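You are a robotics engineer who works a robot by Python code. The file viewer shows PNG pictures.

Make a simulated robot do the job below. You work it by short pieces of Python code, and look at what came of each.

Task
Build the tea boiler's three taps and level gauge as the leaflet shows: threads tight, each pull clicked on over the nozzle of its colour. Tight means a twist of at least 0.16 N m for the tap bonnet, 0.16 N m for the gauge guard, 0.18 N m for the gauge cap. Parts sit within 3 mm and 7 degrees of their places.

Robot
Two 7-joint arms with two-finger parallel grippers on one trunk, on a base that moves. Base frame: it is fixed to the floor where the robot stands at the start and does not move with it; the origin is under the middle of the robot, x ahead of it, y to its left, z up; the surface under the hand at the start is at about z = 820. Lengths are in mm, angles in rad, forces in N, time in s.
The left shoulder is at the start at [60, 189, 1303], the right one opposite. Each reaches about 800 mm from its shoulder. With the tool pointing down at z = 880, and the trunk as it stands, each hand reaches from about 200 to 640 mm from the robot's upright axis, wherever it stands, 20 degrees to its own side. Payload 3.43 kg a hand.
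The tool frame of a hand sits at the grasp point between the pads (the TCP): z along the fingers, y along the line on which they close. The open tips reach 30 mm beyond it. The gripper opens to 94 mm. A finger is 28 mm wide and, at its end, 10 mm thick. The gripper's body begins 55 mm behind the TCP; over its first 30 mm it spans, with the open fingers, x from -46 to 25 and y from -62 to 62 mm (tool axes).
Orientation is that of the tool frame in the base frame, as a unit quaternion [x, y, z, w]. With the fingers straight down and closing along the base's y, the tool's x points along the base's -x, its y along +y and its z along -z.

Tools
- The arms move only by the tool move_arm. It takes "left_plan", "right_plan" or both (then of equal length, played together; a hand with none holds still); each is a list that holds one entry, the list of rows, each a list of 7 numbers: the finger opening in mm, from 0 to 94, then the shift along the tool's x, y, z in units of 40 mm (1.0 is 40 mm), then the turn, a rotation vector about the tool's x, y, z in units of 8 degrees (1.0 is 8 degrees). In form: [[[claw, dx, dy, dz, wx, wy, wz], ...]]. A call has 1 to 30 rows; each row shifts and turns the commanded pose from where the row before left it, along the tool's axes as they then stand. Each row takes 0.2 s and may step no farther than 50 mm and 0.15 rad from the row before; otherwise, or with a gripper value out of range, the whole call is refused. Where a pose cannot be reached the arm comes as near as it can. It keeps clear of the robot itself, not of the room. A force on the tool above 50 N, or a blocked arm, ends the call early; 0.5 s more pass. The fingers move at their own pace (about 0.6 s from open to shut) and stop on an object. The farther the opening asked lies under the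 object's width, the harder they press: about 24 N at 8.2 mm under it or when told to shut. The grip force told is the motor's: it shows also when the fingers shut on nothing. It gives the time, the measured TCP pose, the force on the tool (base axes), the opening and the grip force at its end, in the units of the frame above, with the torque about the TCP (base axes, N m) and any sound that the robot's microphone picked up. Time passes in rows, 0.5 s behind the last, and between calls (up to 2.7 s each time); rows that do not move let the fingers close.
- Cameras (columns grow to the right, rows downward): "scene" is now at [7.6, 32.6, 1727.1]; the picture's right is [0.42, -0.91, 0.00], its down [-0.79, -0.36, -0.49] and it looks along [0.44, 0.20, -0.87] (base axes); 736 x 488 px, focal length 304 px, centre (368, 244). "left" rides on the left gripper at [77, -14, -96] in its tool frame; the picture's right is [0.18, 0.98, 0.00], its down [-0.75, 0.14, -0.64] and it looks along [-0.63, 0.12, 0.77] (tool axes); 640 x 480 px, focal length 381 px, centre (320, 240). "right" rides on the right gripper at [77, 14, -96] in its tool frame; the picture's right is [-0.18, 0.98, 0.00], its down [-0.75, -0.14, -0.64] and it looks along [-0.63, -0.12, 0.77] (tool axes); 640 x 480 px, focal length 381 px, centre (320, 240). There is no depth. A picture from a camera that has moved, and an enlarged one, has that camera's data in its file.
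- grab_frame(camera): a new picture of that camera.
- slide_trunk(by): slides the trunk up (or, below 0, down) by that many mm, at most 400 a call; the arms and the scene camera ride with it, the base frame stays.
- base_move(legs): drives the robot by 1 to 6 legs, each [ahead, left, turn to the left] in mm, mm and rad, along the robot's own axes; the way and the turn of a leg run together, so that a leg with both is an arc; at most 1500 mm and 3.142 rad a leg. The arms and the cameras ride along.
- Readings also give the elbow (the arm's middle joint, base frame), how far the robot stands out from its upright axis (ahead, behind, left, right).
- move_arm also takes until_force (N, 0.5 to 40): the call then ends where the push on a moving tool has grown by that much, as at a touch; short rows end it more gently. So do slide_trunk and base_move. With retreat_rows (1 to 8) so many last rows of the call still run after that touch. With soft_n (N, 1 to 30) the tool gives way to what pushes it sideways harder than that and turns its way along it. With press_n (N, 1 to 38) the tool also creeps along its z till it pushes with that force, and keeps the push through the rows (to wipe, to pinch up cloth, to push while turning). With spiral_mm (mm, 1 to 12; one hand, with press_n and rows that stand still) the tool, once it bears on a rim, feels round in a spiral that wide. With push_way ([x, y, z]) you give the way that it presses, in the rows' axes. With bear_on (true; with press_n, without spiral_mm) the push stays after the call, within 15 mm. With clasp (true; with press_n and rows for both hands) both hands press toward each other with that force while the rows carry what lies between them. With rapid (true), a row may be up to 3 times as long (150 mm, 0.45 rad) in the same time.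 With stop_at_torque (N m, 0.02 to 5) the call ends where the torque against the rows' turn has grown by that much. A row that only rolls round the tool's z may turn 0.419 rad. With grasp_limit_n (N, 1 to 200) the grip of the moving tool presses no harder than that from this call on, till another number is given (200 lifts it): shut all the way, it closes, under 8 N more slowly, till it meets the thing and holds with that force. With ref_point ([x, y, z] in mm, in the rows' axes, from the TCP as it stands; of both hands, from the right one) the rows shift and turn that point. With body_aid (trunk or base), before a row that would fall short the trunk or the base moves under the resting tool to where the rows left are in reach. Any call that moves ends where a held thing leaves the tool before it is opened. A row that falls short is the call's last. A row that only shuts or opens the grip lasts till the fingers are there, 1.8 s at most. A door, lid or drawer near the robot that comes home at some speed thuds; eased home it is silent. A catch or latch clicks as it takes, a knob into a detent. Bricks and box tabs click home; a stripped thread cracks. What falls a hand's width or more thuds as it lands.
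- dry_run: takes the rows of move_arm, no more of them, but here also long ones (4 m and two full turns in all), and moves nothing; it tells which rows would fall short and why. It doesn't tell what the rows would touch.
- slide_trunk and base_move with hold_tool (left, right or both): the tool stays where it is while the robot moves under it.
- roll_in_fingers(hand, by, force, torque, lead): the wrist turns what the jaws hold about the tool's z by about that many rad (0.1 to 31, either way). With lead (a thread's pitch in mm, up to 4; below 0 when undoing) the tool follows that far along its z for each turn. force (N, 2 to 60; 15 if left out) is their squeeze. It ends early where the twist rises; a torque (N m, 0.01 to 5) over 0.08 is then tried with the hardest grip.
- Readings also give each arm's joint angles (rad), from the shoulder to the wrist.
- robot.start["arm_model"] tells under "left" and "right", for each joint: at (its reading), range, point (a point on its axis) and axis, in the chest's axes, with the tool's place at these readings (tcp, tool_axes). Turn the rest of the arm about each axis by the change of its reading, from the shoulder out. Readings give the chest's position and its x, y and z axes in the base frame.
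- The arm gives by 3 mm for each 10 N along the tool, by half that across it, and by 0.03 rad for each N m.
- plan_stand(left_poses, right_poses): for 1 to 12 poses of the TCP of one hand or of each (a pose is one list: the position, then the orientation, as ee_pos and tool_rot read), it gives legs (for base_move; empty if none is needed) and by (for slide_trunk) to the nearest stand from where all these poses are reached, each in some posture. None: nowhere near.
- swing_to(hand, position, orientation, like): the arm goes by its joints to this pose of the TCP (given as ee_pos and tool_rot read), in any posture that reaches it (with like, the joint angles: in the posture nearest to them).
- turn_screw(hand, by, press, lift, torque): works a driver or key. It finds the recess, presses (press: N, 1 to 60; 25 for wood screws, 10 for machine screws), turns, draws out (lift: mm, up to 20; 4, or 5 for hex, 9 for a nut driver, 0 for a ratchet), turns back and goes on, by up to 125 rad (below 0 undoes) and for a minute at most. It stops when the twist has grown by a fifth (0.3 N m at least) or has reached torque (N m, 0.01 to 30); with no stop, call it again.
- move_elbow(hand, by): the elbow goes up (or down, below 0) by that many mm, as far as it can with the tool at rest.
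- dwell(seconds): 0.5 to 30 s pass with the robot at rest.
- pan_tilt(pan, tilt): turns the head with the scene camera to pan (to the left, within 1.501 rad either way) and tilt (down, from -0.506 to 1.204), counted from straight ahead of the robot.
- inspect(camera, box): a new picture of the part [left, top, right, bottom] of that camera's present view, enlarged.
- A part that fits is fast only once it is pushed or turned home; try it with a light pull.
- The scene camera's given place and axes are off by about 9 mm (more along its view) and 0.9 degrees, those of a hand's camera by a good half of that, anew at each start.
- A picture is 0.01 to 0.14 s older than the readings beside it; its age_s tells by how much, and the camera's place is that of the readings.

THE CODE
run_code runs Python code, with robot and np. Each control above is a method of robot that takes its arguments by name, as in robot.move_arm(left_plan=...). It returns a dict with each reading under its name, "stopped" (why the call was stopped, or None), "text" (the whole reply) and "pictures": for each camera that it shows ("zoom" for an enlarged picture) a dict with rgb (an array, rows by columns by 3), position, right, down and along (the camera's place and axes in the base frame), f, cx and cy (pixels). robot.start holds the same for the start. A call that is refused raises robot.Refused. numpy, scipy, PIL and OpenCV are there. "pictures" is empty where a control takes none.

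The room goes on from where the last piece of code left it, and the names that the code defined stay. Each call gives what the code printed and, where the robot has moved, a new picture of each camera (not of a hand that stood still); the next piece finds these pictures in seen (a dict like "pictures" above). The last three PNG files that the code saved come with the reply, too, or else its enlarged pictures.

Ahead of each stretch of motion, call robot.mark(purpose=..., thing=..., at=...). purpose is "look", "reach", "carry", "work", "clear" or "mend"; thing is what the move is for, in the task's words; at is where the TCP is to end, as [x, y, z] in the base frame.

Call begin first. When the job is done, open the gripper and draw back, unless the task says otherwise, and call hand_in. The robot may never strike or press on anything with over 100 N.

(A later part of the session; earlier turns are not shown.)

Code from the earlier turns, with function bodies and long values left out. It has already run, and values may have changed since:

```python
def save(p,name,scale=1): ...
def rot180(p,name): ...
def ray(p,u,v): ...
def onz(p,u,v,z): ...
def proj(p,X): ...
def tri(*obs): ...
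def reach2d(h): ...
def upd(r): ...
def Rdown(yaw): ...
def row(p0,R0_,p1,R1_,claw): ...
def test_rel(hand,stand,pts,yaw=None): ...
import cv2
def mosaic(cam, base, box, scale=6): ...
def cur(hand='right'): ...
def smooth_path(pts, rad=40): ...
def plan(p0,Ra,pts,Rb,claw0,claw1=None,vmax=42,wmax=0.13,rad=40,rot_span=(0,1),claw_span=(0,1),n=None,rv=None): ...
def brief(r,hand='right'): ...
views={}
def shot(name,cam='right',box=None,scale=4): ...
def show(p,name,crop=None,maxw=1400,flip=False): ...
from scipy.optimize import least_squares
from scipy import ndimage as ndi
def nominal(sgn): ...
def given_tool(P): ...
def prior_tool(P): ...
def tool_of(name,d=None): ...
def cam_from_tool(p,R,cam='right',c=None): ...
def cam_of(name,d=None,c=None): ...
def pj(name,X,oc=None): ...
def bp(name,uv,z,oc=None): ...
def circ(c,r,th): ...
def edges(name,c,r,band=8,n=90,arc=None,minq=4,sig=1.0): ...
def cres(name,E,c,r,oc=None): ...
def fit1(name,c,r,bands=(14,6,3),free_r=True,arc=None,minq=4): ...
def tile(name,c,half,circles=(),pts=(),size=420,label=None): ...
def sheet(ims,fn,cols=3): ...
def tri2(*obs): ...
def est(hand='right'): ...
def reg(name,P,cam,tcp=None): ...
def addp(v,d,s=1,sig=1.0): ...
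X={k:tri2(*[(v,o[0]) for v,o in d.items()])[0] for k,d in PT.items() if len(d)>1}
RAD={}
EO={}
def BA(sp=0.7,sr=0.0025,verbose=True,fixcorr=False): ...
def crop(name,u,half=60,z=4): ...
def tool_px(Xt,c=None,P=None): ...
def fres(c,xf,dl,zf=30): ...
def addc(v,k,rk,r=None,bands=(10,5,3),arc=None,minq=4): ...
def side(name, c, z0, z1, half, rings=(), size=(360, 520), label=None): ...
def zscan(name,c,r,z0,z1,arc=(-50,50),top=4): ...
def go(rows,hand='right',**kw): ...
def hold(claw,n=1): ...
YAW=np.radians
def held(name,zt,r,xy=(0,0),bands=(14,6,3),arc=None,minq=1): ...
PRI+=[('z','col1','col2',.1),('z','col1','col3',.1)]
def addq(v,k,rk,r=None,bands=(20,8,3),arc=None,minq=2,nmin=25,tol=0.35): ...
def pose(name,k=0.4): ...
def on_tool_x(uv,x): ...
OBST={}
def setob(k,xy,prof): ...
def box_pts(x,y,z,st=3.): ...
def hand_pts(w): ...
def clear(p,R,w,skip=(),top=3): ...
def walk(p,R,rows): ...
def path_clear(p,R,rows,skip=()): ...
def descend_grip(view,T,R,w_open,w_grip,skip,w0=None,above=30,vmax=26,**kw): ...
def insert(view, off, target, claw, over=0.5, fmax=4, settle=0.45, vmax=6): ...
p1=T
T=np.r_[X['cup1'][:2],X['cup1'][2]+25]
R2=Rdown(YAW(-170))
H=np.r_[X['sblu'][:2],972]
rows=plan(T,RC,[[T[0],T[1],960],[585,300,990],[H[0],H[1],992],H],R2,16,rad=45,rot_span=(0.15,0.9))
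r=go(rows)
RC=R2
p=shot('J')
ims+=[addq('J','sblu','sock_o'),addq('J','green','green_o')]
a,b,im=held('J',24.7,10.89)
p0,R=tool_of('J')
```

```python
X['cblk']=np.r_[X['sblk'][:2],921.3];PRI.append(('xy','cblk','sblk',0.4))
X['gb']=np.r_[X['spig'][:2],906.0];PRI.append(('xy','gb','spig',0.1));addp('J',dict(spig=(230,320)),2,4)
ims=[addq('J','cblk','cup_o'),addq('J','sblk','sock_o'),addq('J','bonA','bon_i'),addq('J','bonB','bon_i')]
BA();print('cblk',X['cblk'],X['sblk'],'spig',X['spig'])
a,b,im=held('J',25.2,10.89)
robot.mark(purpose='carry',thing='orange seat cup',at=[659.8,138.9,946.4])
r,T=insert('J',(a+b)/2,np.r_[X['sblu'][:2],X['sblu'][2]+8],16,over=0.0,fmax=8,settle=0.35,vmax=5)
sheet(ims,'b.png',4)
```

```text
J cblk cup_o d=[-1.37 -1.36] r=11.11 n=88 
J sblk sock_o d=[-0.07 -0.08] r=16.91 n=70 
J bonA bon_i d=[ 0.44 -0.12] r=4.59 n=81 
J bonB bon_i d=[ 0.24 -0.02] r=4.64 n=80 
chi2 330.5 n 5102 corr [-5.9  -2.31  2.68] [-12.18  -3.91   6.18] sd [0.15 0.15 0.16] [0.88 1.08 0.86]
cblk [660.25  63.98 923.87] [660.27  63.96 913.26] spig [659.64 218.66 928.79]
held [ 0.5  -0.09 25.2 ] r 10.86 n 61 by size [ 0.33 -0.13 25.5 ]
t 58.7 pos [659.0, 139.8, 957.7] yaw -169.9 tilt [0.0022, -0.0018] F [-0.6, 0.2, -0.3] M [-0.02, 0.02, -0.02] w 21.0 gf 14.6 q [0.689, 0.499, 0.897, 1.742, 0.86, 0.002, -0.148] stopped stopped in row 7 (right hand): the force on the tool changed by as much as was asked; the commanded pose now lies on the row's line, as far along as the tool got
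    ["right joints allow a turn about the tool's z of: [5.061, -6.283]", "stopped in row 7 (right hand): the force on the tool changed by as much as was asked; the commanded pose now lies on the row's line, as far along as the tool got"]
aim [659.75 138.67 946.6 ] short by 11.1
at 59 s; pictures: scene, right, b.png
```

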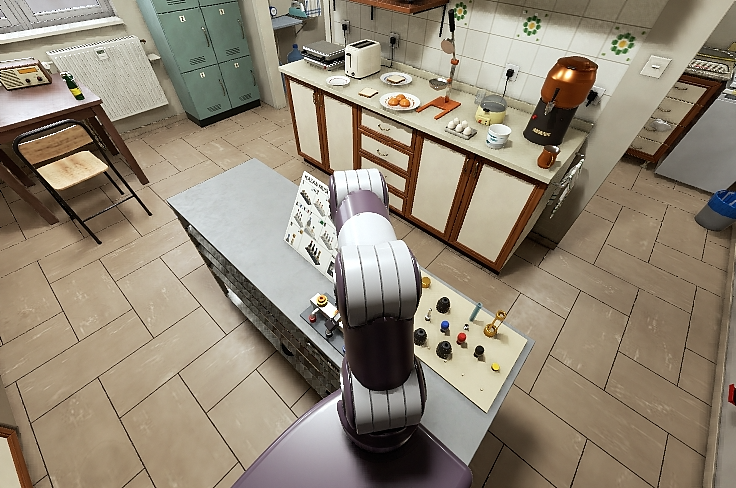

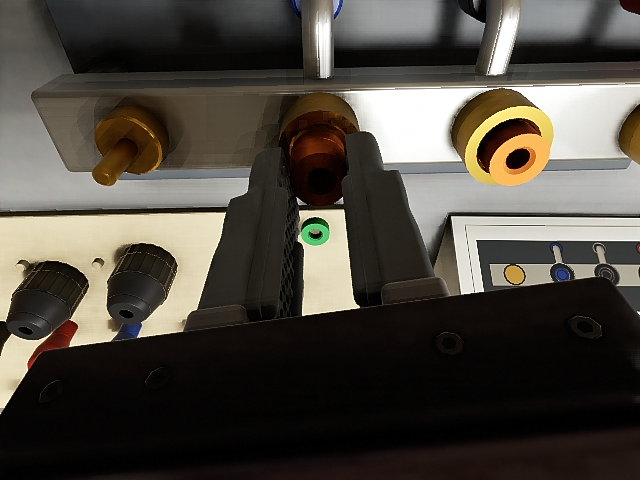

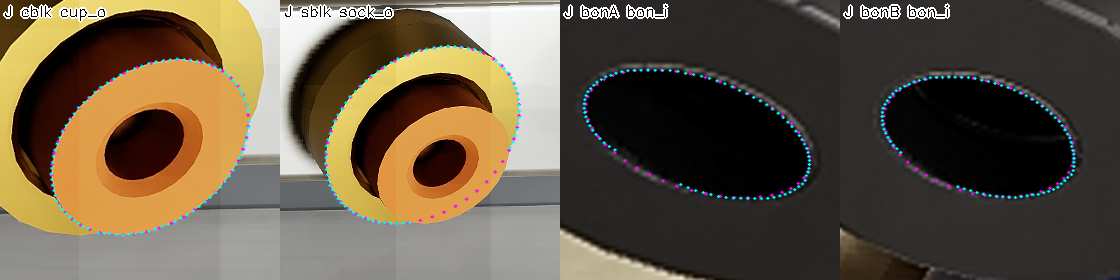

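```python
p=shot('J2');ims=[addq('J2','sblu','sock_o',arc=(-60,60)),addq('J2','green','green_o'),addq('J2','cblk','cup_o'),addq('J2','sblk','sock_o')]
BA();a,b,im=held('J2',25.3,10.89,xy=(0.4,0));ims.append(im);sheet(ims,'b.png',5);p0,R=tool_of('J2');print(prior_tool(p)[0],p0,R.apply([0,0,1])*1000,X['sblu'],'cup top',p0+R.apply(a),p0+R.apply(b),X['cblk'])
show(p,'a.png',crop=(900,300,1700,900))
```

```text
J2 sblu sock_o d=[0.6  0.37] r=16.79 n=79 
J2 green green_o d=[0.87 0.5 ] r=10.40 n=87 
J2 cblk cup_o d=[0.53 0.88] r=10.82 n=89 
J2 sblk sock_o d=[0.46 0.79] r=16.79 n=68 
chi2 342.8 n 5431 corr [-5.9  -2.32  2.68] [-12.17  -3.89   6.08] sd [0.15 0.15 0.16] [0.85 1.05 0.85]
held [-0.02  0.06 25.3 ] r 11.09 n 51 by size [ 1.24  0.28 23.19]
[659.18 139.67 957.67] [659.01 139.32 958.42] [    0.61    -1.68 -1000.  ] [660.16 138.87 913.19] cup top [659.02 139.21 933.12] [660.3  139.22 935.23] [660.21  63.96 923.66]
at 59 s; pictures: b.png, a.png
```

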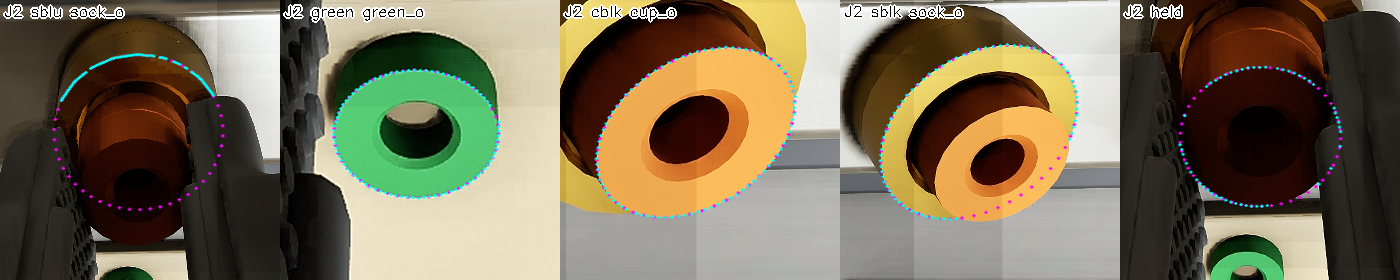

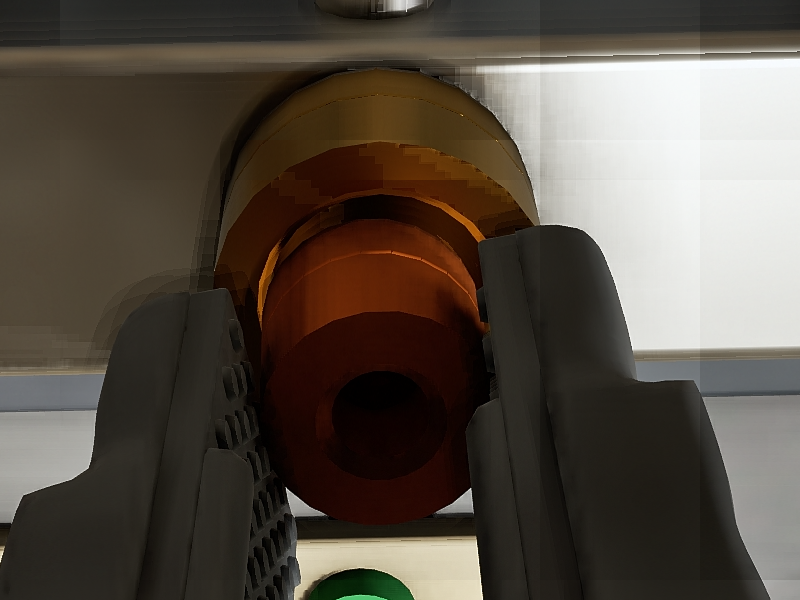

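```python
def tool_overlay(name,rings,crop=(1050,380,1500,900),z=2,gam=0.55):
    a=views[name]['rgb'][crop[1]:crop[3],crop[0]:crop[2]];im=cv2.resize((255*(a/255.)**gam).astype(np.uint8),None,fx=z,fy=z,interpolation=cv2.INTER_CUBIC)
    for c,r in rings:
        for q in tool_px(circ(c,r,np.linspace(0,2*np.pi,60,endpoint=False)),P=views[name]):
            cv2.circle(im,tuple(np.round(((q-crop[:2]+0.5)*z-0.5)*16).astype(int).tolist()),18,(0,255,255),-1,cv2.LINE_AA,4)
    return im
rings=[((0.4,-0.1,25.3),10.89),((0.4,-0.1,37.3),10.89),((0.4,-0.1,45.3),10.89)]
sheet([tool_overlay('J',rings,(1100,420,1450,850)),tool_overlay('J2',rings,(1100,420,1450,850))],'a.png',2)
```

```text
at 59 s; pictures: a.png
```

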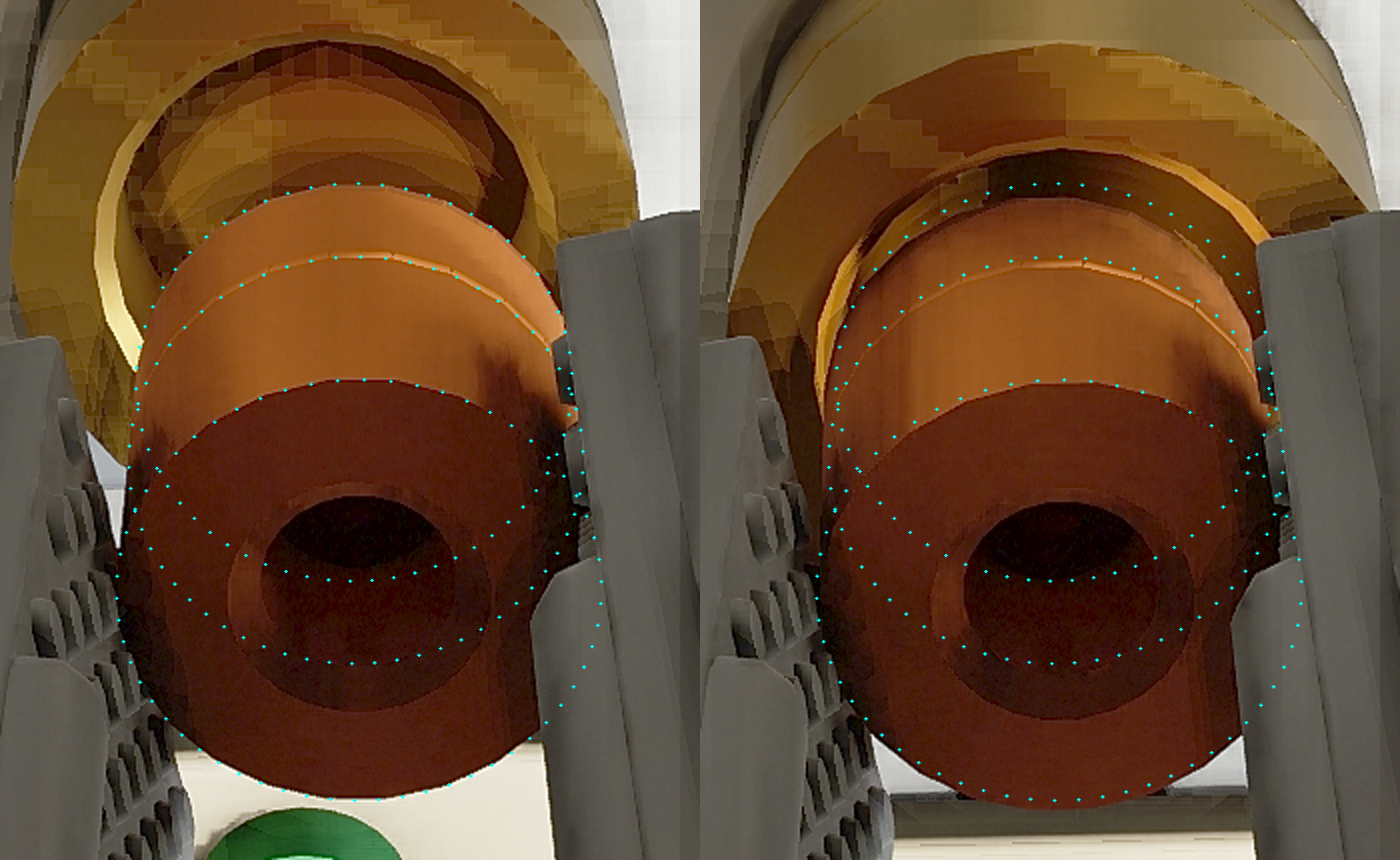

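```python
def ring3(c,ax,r,th):
    ax=np.array(ax,float)/np.linalg.norm(ax);e1=np.cross([0,1,0],ax);e1/=np.linalg.norm(e1);e2=np.cross(ax,e1)
    return np.array(c)+r*(np.cos(th)[:,None]*e1+np.sin(th)[:,None]*e2)
def edge_pts(P,U,T,band,minq=1.,sig=1.0):
    T=T/np.linalg.norm(T,axis=1)[:,None];N=np.stack([T[:,1],-T[:,0]],-1);s=np.arange(-band-3,band+3.01,0.5);out=np.full(U.shape,np.nan)
    for i,(u,t,nn) in enumerate(zip(U,T,N)):
        G=u[None,None]+s[:,None,None]*nn+np.array([-1.5,-0.5,0.5,1.5])[None,:,None]*t
        pr=cv2.remap(P['rgb'],G[...,0].astype(np.float32),G[...,1].astype(np.float32),cv2.INTER_LINEAR).astype(float).mean(1)
        g=np.linalg.norm(ndi.gaussian_filter1d(pr,2*sig,axis=0,order=1),axis=1)*2;k=6+np.argmax(g[6:-6])
        if g[k]>=minq and g[k]>=g[k-1] and g[k]>=g[k+1]: out[i]=u+s[k]*nn
    return out,N
def fit_rings(name,x0,rings,bands=(10,5,3),sz=0.7,st=0.1):
    # held part in the tool frame: x = (top x,y,z, lean x, lean y); rings = (depth, radius, list of arcs in degrees; 0 faces tool +x)
    P=views[name];x=np.array(x0,float)
    def model(x,dt=0):
        ax=np.array([x[3],x[4],1]);ax/=np.linalg.norm(ax)
        return np.vstack([tool_px(ring3(x[:3]+d*ax,ax,r,np.radians(np.linspace(a,b,int((b-a)/3)))+dt),P=P) for d,r,arcs in rings for a,b in arcs])
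    for band in bands:
        U=model(x);E,N=edge_pts(P,U,model(x,0.01)-U,band);k=~np.isnan(E[:,0])
        s=least_squares(lambda y:np.r_[((model(y)-E)*N).sum(1)[k],(y[2]-x0[2])/sz*3,(y[3:]-x0[3:])/st*3],x,loss='soft_l1',f_scale=0.7);x=s.x
    U=model(x);u0=U.mean(0).astype(int);h=int(np.abs(U-u0).max()+30);sc=560/(2*h)
    M=np.array([[sc,0,280-sc*u0[0]],[0,sc,280-sc*u0[1]]]);im=cv2.warpAffine((255*(P['rgb']/255.)**0.6).astype(np.uint8),M,(560,560),flags=cv2.INTER_CUBIC)
    for q in U: cv2.circle(im,tuple(np.round((q*sc+M[:,2])*16).astype(int).tolist()),14,(0,255,255),-1,cv2.LINE_AA,4)
    print('top',x[:3],'lean deg',np.degrees(x[3:]),'n',k.sum(),'med res %.2f'%np.median(np.abs(s.fun[:-3])))
    return x,im
CUP=[(0,10.89,[(-45,55),(140,235)]),(20,10.89,[(-60,55)])]
x1,i1=fit_rings('J',[0.4,-0.1,25.3,0,0],CUP);x2,i2=fit_rings('J2',[0.3,0,25,-0.03,-0.04],CUP);sheet([i1,i2],'a.png',2)
p0,R=tool_of('J2');bot=p0+R.apply(x2[:3]+20*np.r_[x2[3:],1]);print('bottom',bot,'top',p0+R.apply(x2[:3]),X['sblu'])
```

```text
top [ 0.25 -0.12 25.63] lean deg [-0.15  0.04] n 98 med res 0.06
top [ 0.21  0.02 25.06] lean deg [-1.12 -2.37] n 99 med res 0.44
bottom [658.72 140.   913.36] top [659.24 139.29 933.36] [660.16 138.87 913.19]
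at 59 s; pictures: a.png
```

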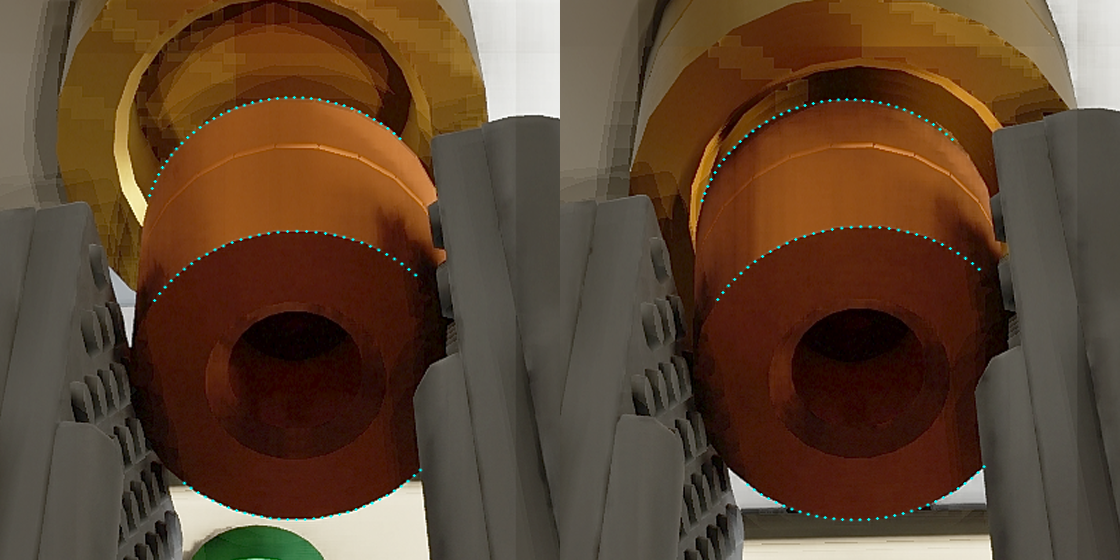

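```python
def steps(R,ds,claw): return [row(np.zeros(3),R,np.array(d,float),R,claw) for d in ds]
robot.mark(purpose='mend',thing='orange seat cup',at=[660.2,138.7,947])
rows=steps(RC,[[1.4,-1.1,0.4],[0,0,-1],[0,0,-1.5],[0,0,-2],[-0.2,0.2,-2.5],[-0.2,0.3,-2.5],[0,0,-2],[0,0,-1]],16)
r=go(rows,until_force=10)
p=shot('J3');ims=[addq('J3','sblu','sock_o',arc=(-45,45)),addq('J3','green','green_o'),addq('J3','cblk','cup_o'),addq('J3','sblk','sock_o')]
BA();x2,i2=fit_rings('J3',[0.3,0,25,0,0],[(0,10.89,[(-45,55),(140,235)]),(0,5.95,[(0,359)])]);p0,R=tool_of('J3');print(p0,'top',p0+R.apply(x2[:3]))
show(p,'a.png',crop=(900,300,1700,900))
```

```text
t 60.5 pos [660.3, 139.4, 948.3] yaw -169.8 tilt [0.0004, -0.004] F [-0.7, -0.1, 6.1] M [-0.08, -0.02, -0.03] w 21.0 gf 13.9 q [0.688, 0.499, 0.963, 1.674, 0.86, 0.003, -0.145] stopped None
    ["right joints allow a turn about the tool's z of: [5.061, -6.283]"]
J3 sblu sock_o d=[0.09 0.73] r=16.81 n=82 
J3 green green_o d=[0.23 0.7 ] r=10.41 n=73 
J3 cblk cup_o d=[0.22 1.16] r=10.83 n=90 
J3 sblk sock_o d=[0.15 1.09] r=16.80 n=68 
chi2 354.7 n 5750 corr [-5.91 -2.32  2.67] [-12.19  -3.79   6.05] sd [0.15 0.14 0.16] [0.82 1.02 0.84]
top [ 0.24  0.01 24.99] lean deg [-1.   -1.92] n 176 med res 0.07
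[660.29 138.88 948.56] top [660.5  138.82 923.57]
at 60 s; pictures: scene, right, a.png
```

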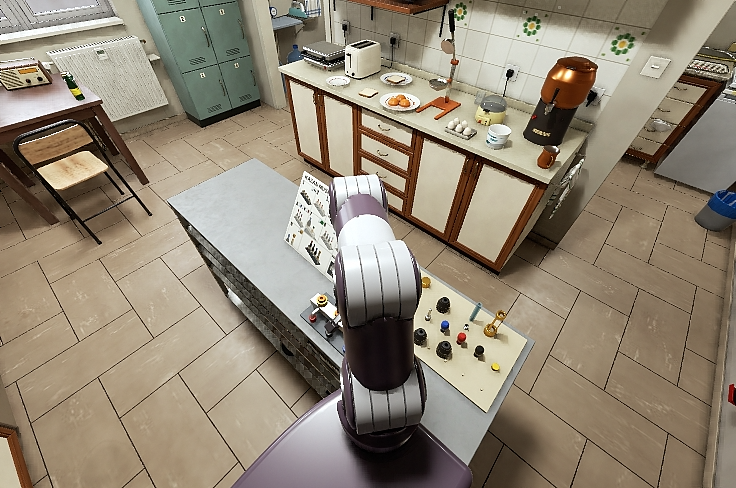

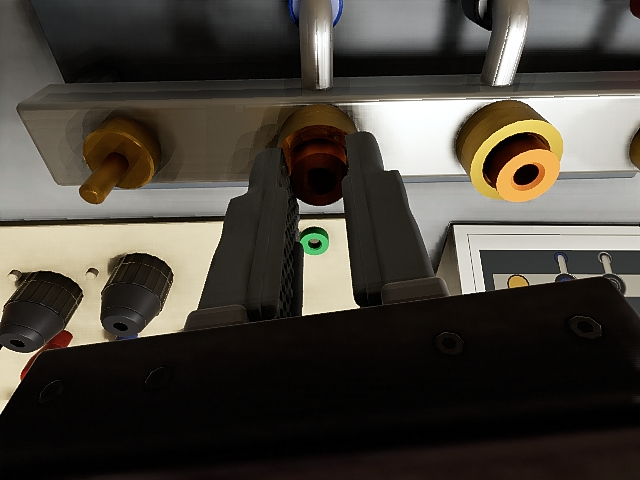

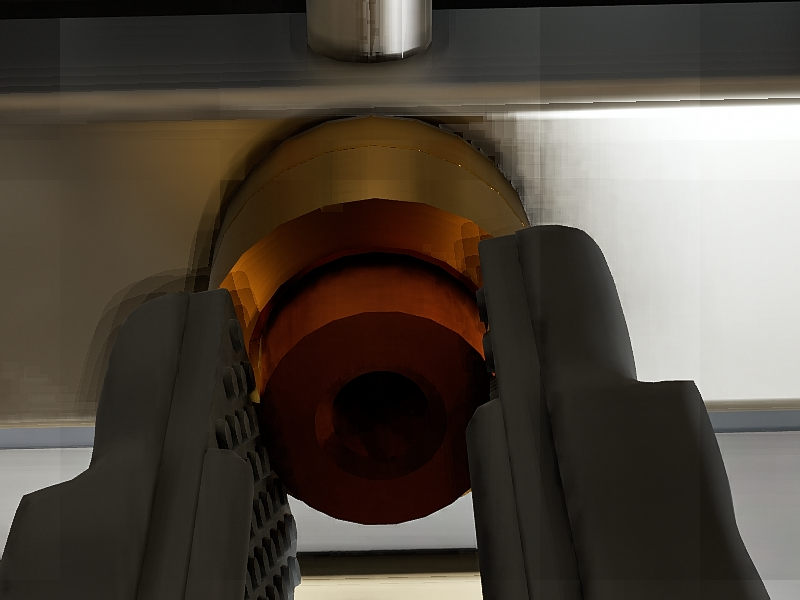

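```python
print('leaflet corner',bp('H',(796,610),821),bp('J',(1768,812),821),bp('B',(1696,724),821))
setob('sblu',X['sblu'],[(17,913.3),(11,923.5)])
for k in ('sred','sblk'): setob(k,X[k],[(17,913.3),(11,923.5)])
p1=tool_of('J3')[0]-[0,0,1.8]
R2=Rdown(YAW(-150));H=np.r_[X['stem2'][:2],942]
rows=hold(32)+plan(p1,RC,[[p1[0],p1[1],980],[H[0]+40,H[1]-10,975],H],R2,32,24,rad=40,rot_span=(0.15,0.95),claw_span=(0.2,0.9))
print(len(rows),path_clear(p1,RC,rows),robot.dry_run(right_plan=[rows])['text'])
for y in (-180,-150,-120,-90): print(y,clear(np.r_[X['stem3'][:2],889],Rdown(YAW(y)),24,('stem3',)))
H=np.r_[X['stem3'][:2],942];R2=Rdown(YAW(-110))
rows=hold(32)+plan(p1,RC,[[p1[0],p1[1],980],[H[0]+40,H[1]+5,975],H],R2,32,24,rad=40,rot_span=(0.1,0.8),claw_span=(0.2,0.9))
print(len(rows),path_clear(p1,RC,rows[3:] and rows),[clear(q,S,w,(),1)[0] for q,S,w in walk(p1,RC,rows)],robot.dry_run(right_plan=[rows])['text'])
```

```text
leaflet corner [560.31  41.53 821.  ] [560.18  41.84 821.  ] [560.68  41.16 821.  ]
9 [((3.5, 'fing', 'sblu'), 0), ((5.9, 'fing', 'sblu'), 1)] every row is in reach
-180 [(15.0, 'body', 'leaflet'), (21.9, 'fing', 'stem2'), (33.8, 'fing', 'spr2')]
-150 [(0.0, 'body', 'leaflet'), (20.0, 'fing', 'stem2'), (27.3, 'fing', 'spr3')]
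-120 [(6.7, 'body', 'leaflet'), (29.8, 'fing', 'spr3'), (30.6, 'fing', 'spr2')]
-90 [(27.7, 'fing', 'spr2'), (27.7, 'fing', 'spr3'), (35.0, 'body', 'leaflet')]
15 [((3.5, 'fing', 'sblu'), 0), ((5.0, 'fing', 'sblu'), 1)] [(3.5, 'fing', 'sblu'), (5.0, 'fing', 'sblu'), (13.3, 'fing', 'sblu'), (23.6, 'fing', 'sblu'), (28.3, 'fing', 'sblu'), (37.5, 'fing', 'sblu'), (51.3, 'fing', 'sblu'), (67.0, 'fing', 'sblu'), (73.8, 'body', 'leaflet'), (62.3, 'body', 'leaflet'), (52.2, 'body', 'leaflet'), (43.6, 'body', 'leaflet'), (33.6, 'fing', 'stem3'), (24.6, 'fing', 'stem3'), (22.4, 'fing', 'stem3')] every row is in reach
at 60 s; pictures: scene
```

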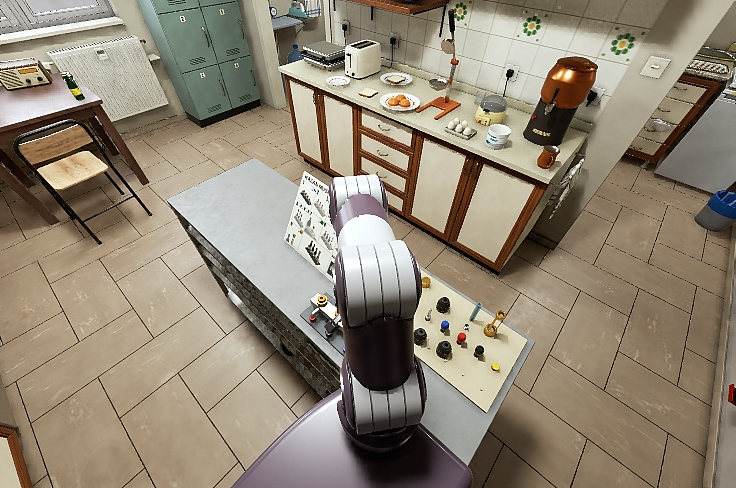

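```python
R2=Rdown(YAW(-100))
rows=hold(32)+plan(p1,RC,[[p1[0],p1[1],980],[H[0]+40,H[1]+5,975],H],R2,32,24,rad=40,rot_span=(0.1,0.9),claw_span=(0.2,0.9))
robot.mark(purpose='reach',thing='tap stem',at=H.tolist())
r=go(rows);RC=R2
p=shot('K');print(H,prior_tool(p)[0]);show(p,'a.png',maxw=1280)
r=robot.inspect(camera='scene',box=[300,285,375,360]);save(r['pictures']['zoom'],'c.png')
sheet([side('G',X['stem1'],820,900,16,[(849,9),(840,9),(828,9),(890,4)]),side('D',X['stem1'],820,900,16,[(849,9),(840,9),(828,9),(890,4)]),side('K',X['stem3'],820,900,16,[(849,9),(840,9),(828,9),(890,4)])],'b.png',3)
```

```text
t 65.3 pos [445.7, 138.2, 941.7] yaw -100.1 tilt [0.0028, -0.0002] F [-0.3, 0.7, 0.1] M [-0.02, 0.0, 0.01] w 23.7 gf 0.0 q [1.072, 1.318, -0.241, 1.686, 0.002, 0.377, -0.89] stopped None
    ["right joints allow a turn about the tool's z of: [3.84, -2.094]"]
[445.83 136.99 942.  ] [445.22 137.72 941.85]
at 65 s; pictures: scene, right, a.png, c.png, b.png
```

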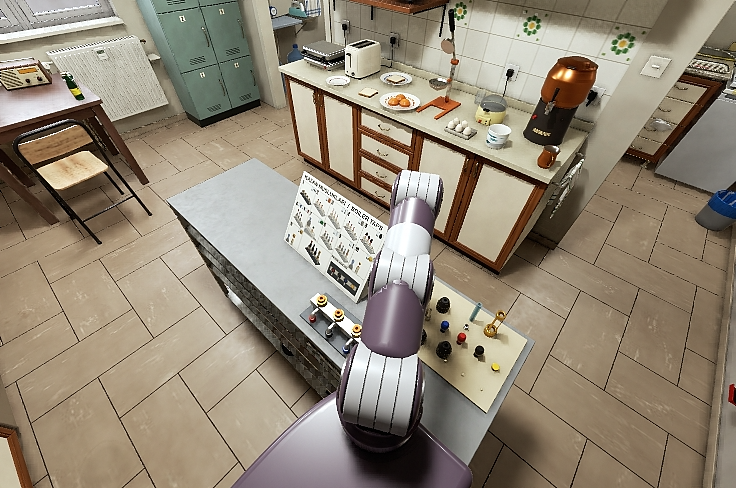

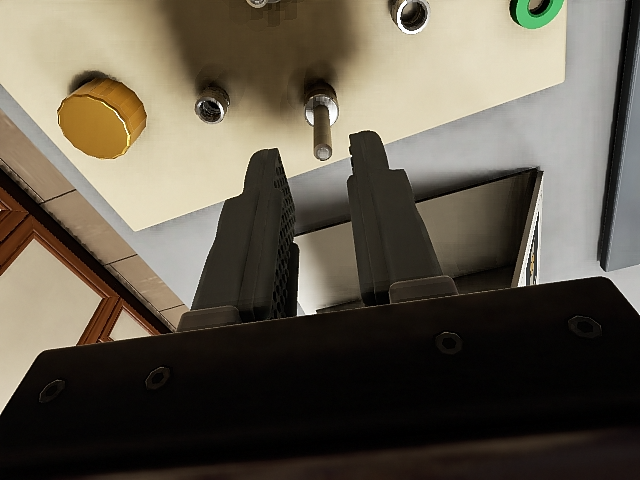

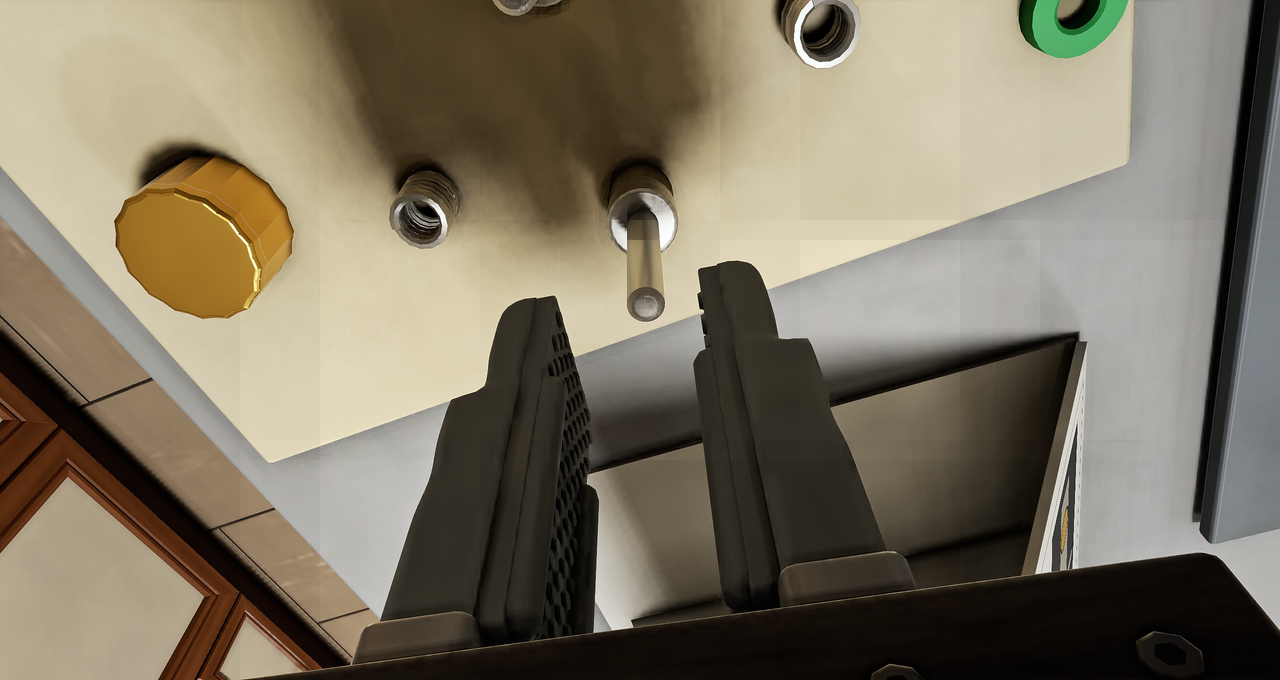

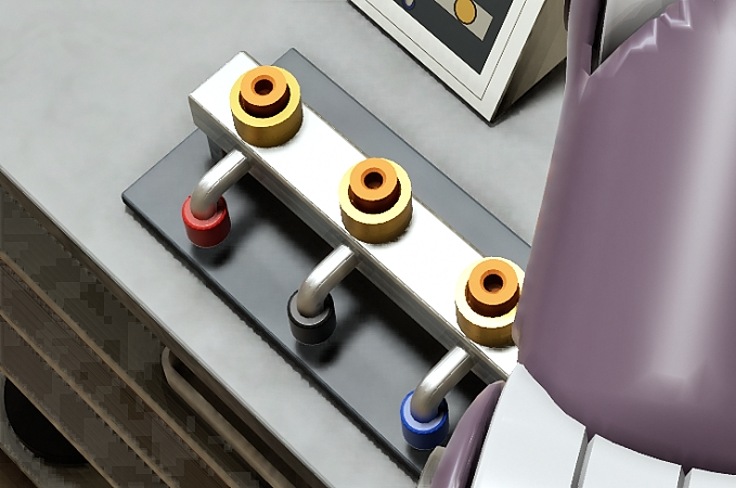

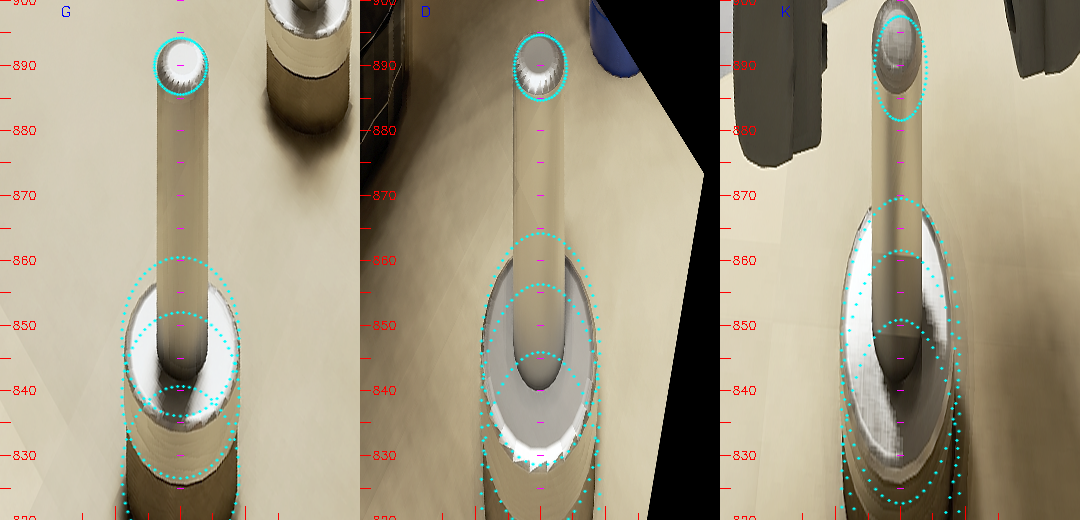

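```python
for i in '123': X['col'+i][2]=846.8
addp('K',dict(stem3=(647,305)),2,3)
ims=[addq('K','green','green_o'),addq('K','spr3','spr_o'),addq('K','spr2','spr_o'),addq('K','col3','col_o',8.9),addq('G','col1','col_o',bands=(8,4,3)),addq('G','col2','col_o',bands=(8,4,3)),addq('D','col1','col_o',bands=(8,4,3)),addq('C','col1','col_o',bands=(8,4,3)),addq('D','col2','col_o',bands=(8,4,3)),addq('G','col3','col_o',bands=(8,4,3))]
BA();sheet(ims,'b.png',5)
for k in ('stem1','col1','stem2','col2','stem3','col3','spr3','spr2'): print(k,X[k])
print(RAD['col_o'],tool_of('K')[0])
```

```text
K green green_o d=[ 1.03 -1.48] r=10.46 n=45 
K spr3 spr_o d=[ 0.42 -2.09] r=5.53 n=62 DROPPED
K spr2 spr_o d=[ 0.77 -1.13] r=5.97 n=74 DROPPED
K col3 col_o d=[ 0.01 -1.95] r=7.92 n=50 
G col1 col_o d=[-0.11 -0.23] r=8.60 n=39 
G col2 col_o d=[-0.6  0.2] r=8.58 n=44 
D col1 col_o d=[-0.38  0.32] r=8.91 n=57 
C col1 col_o d=[-0.62  0.19] r=8.70 n=52 
D col2 col_o d=[-0.12  0.3 ] r=8.90 n=44 
G col3 col_o d=[-0.55 -0.72] r=8.69 n=56 
chi2 1135.3 n 6145 corr [-5.6  -2.11  2.85] [-11.11  -6.43   6.92] sd [0.14 0.14 0.16] [0.81 0.96 0.83]
stem1 [445.13 255.24 890.84]
col1 [444.7  255.32 847.58]
stem2 [444.84 195.76 890.85]
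col2 [444.28 196.06 847.51]
stem3 [445.58 135.31 890.84]
col3 [444.74 135.38 847.46]
spr3 [392.52 157.24 845.89]
spr2 [498.8 160.8 845.8]
8.643249957642432 [447.4  140.77 948.07]
at 65 s; pictures: b.png
```

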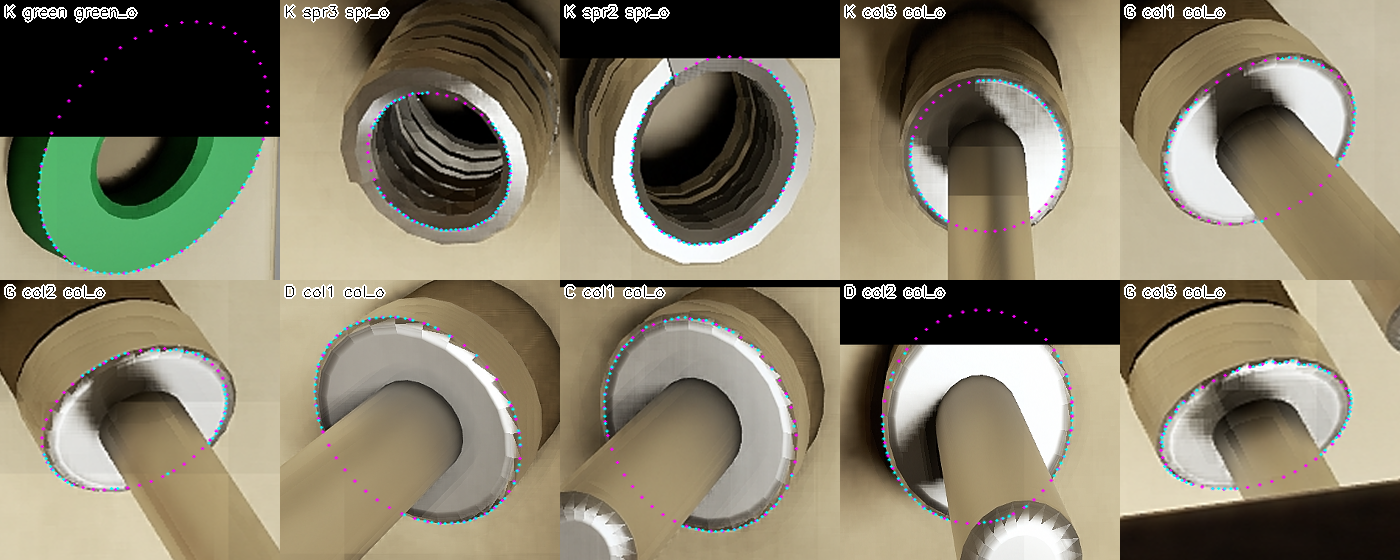

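```python
for key in [k for k in EO if k[2]=='col_o']: del EO[key]
for i in '123': X.pop('col'+i)
addp('K',dict(m1=(271,462),m2=(1129,162),cap=(187,254)),2,4)
BA();BA();print(X['stem3'],X['stem2'],X['stem1'],X['cap'],X['m1'],tool_of('K')[0])
sheet([side('K',X['stem3'],820,900,16,[(846.8,8.9),(839.5,8.9),(890.2,4)]),side('G',X['stem1'],820,900,16,[(846.8,8.9),(839.5,8.9),(890.2,4)]),side('D',X['stem1'],820,900,16,[(846.8,8.9),(839.5,8.9),(890.2,4)])],'b.png',3)
```

```text
chi2 362.2 n 5792 corr [-5.89 -2.32  2.66] [-12.1   -3.88   5.9 ] sd [0.15 0.14 0.16] [0.81 1.01 0.83]
chi2 362.2 n 5792 corr [-5.89 -2.32  2.66] [-12.1   -3.87   5.9 ] sd [0.15 0.14 0.16] [0.81 1.01 0.83]
[445.86 136.51 890.94] [445.35 196.3  890.94] [445.52 256.06 890.94] [337.92 172.03 852.14] [292.24  96.55 826.24] [444.85 138.54 941.17]
at 65 s; pictures: b.png
```

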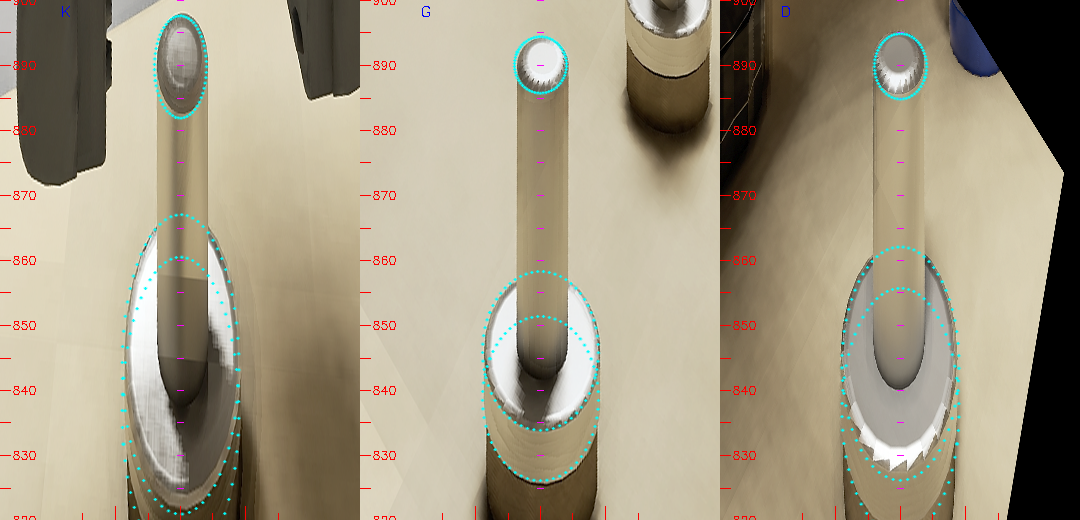

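```python
T=np.r_[X['stem3'][:2],888]
robot.mark(purpose='reach',thing='tap stem',at=T.tolist())
r=descend_grip('K',T,RC,20,0,('stem3',),w0=24,above=35,vmax=22)
assert 5<r['right_grip_width']<9
setob('stem3',X['stem3'],[(9,840)])
R2=Rdown(YAW(-140));H=np.r_[X['sred'][:2],989]
rows=plan(T,RC,[[T[0],T[1],960],[560,135,1000],[H[0]-10,H[1]+20,1008],H],R2,0,rad=40,rot_span=(0.35,0.95))
print(len(rows),path_clear(T,RC,rows),robot.dry_run(right_plan=[rows])['text'])
robot.mark(purpose='carry',thing='tap stem',at=[H[0],H[1],972])
r=go(rows);RC=R2
p=shot('L');print(H,prior_tool(p)[0]);show(p,'a.png',maxw=1280)
```

```text
clearance [((27.1, 'body', 'leaflet'), 3), ((27.6, 'body', 'leaflet'), 2)]
t 67.2 pos [445.9, 135.7, 888.1] yaw -100.1 tilt [0.0015, 0.0013] F [-0.2, 0.5, 0.2] M [-0.03, 0.01, -0.01] w 7.2 gf 23.9 q [1.066, 1.457, -0.213, 1.555, -0.002, 0.342, -0.881] stopped None
    ["right joints allow a turn about the tool's z of: [3.84, -2.094]"]
11 [((27.9, 'body', 'leaflet'), 0), ((30.6, 'body', 'leaflet'), 1)] every row is in reach
t 70.5 pos [660.2, -10.2, 988.5] yaw -140.1 tilt [0.0012, 0.0026] F [0.7, -0.9, -0.4] M [-0.02, 0.01, -0.02] w 7.2 gf 24.6 q [0.45, 1.072, -0.127, 1.897, -0.003, 0.3, 0.435] stopped None
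    ["right joints allow a turn about the tool's z of: [2.618, -3.491]"]
[660.5  -10.78 989.  ] [659.92 -10.69 989.19]
at 71 s; pictures: scene, right, a.png
```

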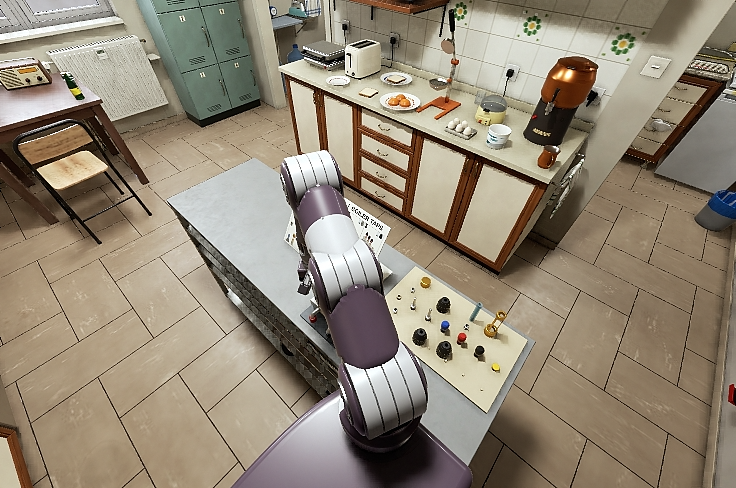

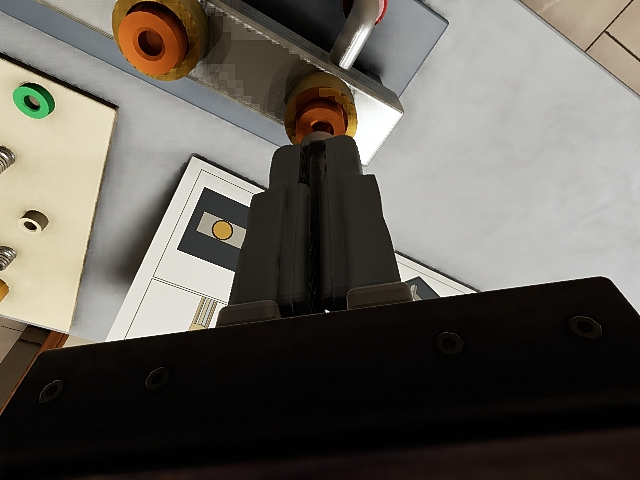

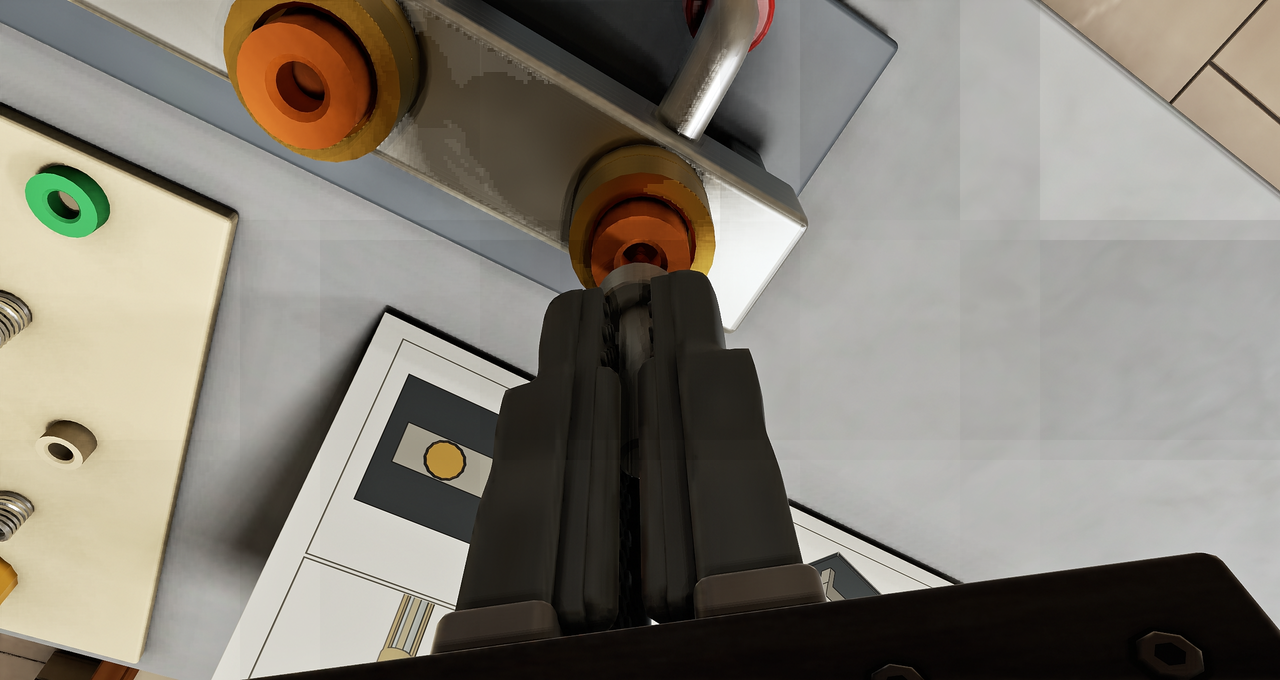

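```python
X['cred']=np.r_[X['sred'][:2],923.5];PRI+=[('xy','cred','sred',0.4),('z','cred','cblk',0.1)]
ims=[addq('L','cblk','cup_o'),addq('L','green','green_o'),addq('L','sred','sock_o'),addq('L','cred','cup_o')]
BA();sheet(ims,'b.png',4)
def fit_arc(name,xy,z,r,arcs,bands=(14,6,3),minq=1.):
    P=views[name];x=np.array(xy,float)
    def model(x,dt=0): return np.vstack([tool_px(circ([x[0],x[1],z],r,np.radians(np.linspace(a,b,int((b-a)/2)))+dt),P=P) for a,b in arcs])
    for band in bands:
        U=model(x);E,N=edge_pts(P,U,model(x,0.01)-U,band,minq);k=~np.isnan(E[:,0])
        s=least_squares(lambda y:((model(y)-E)*N).sum(1)[k],x,loss='soft_l1',f_scale=0.7);x=s.x
    print('arc centre',x,'n',k.sum(),'med %.2f'%np.median(np.abs(s.fun)));return np.r_[x,z]
a=fit_arc('L',(0,0),48.5,8.9,[(-55,35)])
p0,R=tool_of('L');print(p0,R.apply([0,0,1])*1000,'collar',p0+R.apply(a),'cup',X['cred'],X['sred'])
sheet([tool_overlay('L',[(a,8.9),(a-[0,0,7.3],8.9),(a-[0,0,8],4),(np.r_[a[:2],-2.2],4)],(1150,400,1420,1000),z=2)],'a.png',1)
```

```text
L cblk cup_o d=[-0.36 -0.45] r=10.95 n=84 
L green green_o d=[-0.49  0.2 ] r=10.46 n=88 
L sred sock_o d=[-0.19 -0.51] r=16.92 n=56 
L cred cup_o d=[-0.09 -0.01] r=10.96 n=51 
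chi2 376.9 n 6083 corr [-5.87 -2.31  2.67] [-12.06  -4.04   5.95] sd [0.14 0.14 0.16] [0.78 0.98 0.82]
arc centre [-0.4 -0.1] n 45 med 0.06
[659.99 -10.14 988.6 ] [   -0.15     2.25 -1000.  ] collar [659.61 -10.21 940.1 ] cup [660.62 -10.26 923.43] [660.54 -10.78 913.39]
at 71 s; pictures: b.png, a.png
```

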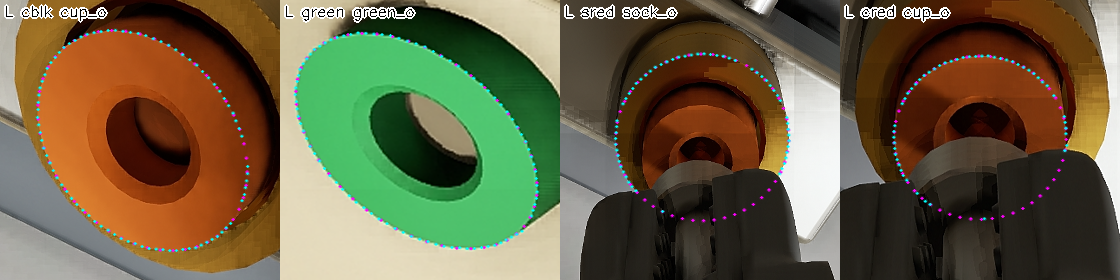

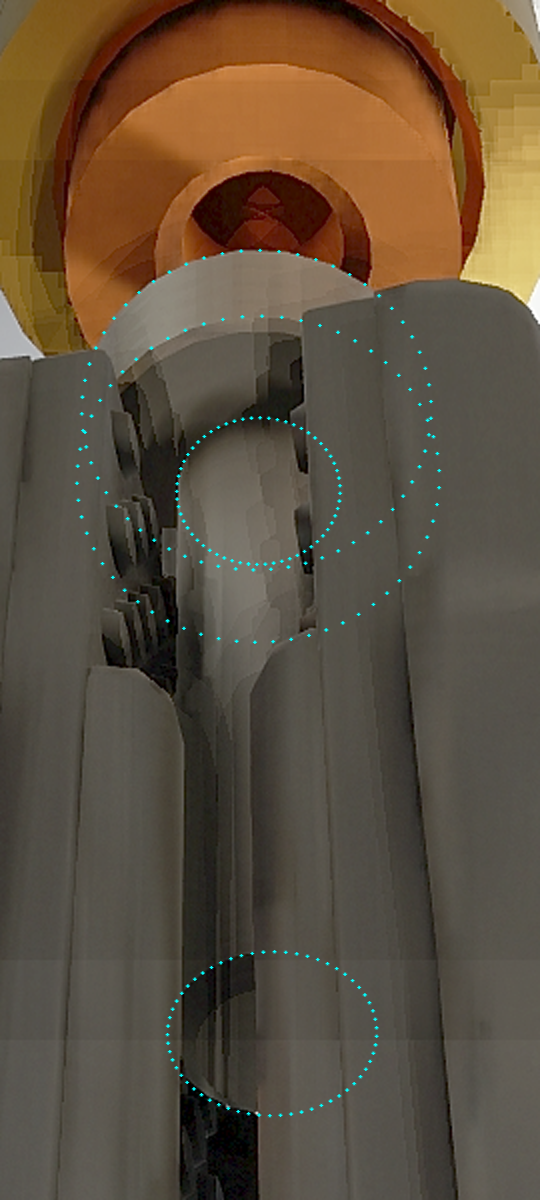

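```python
def lower(view,off,target,claw,free=4.,over=0.8,fmax=10,st=2.8):
    # sideways correction within the first 'free' mm, then straight down
    p0,R=tool_of(view);T=np.array(target,float)-R.apply(off)-[0,0,over];d=T-p0
    n0=max(1,int(np.ceil(free/5)));ds=[[d[0]*(n0==1 or i==0),d[1]*(n0==1 or i==0),-free/n0] for i in range(n0)]
    rem=-d[2]-free;n=max(1,int(np.ceil(rem/st)));ds+=[[0,0,-rem/n]]*n
    r=go(steps(RC,ds,claw),until_force=fmax);print('shift',d,'aim',T,'short by %.1f'%(r['right_ee_pos'][2]-T[2]))
    return r,T
robot.mark(purpose='carry',thing='tap stem',at=[661,-10.2,972])
r,T=lower('L',a,X['cred'],0,free=3)
p=shot('L2');show(p,'a.png',crop=(900,300,1700,900))
```

```text
t 72.3 pos [661.1, -11.2, 972.0] yaw -140.1 tilt [-0.0051, 0.0024] F [-2.1, 0.8, 2.5] M [0.11, 0.07, -0.01] w 7.2 gf 24.0 q [0.445, 1.112, -0.115, 1.866, -0.009, 0.276, 0.447] stopped None
    ["right joints allow a turn about the tool's z of: [2.618, -3.491]"]
shift [  1.02  -0.05 -17.47] aim [661.   -10.19 971.13] short by 0.9
at 72 s; pictures: scene, right, a.png
```

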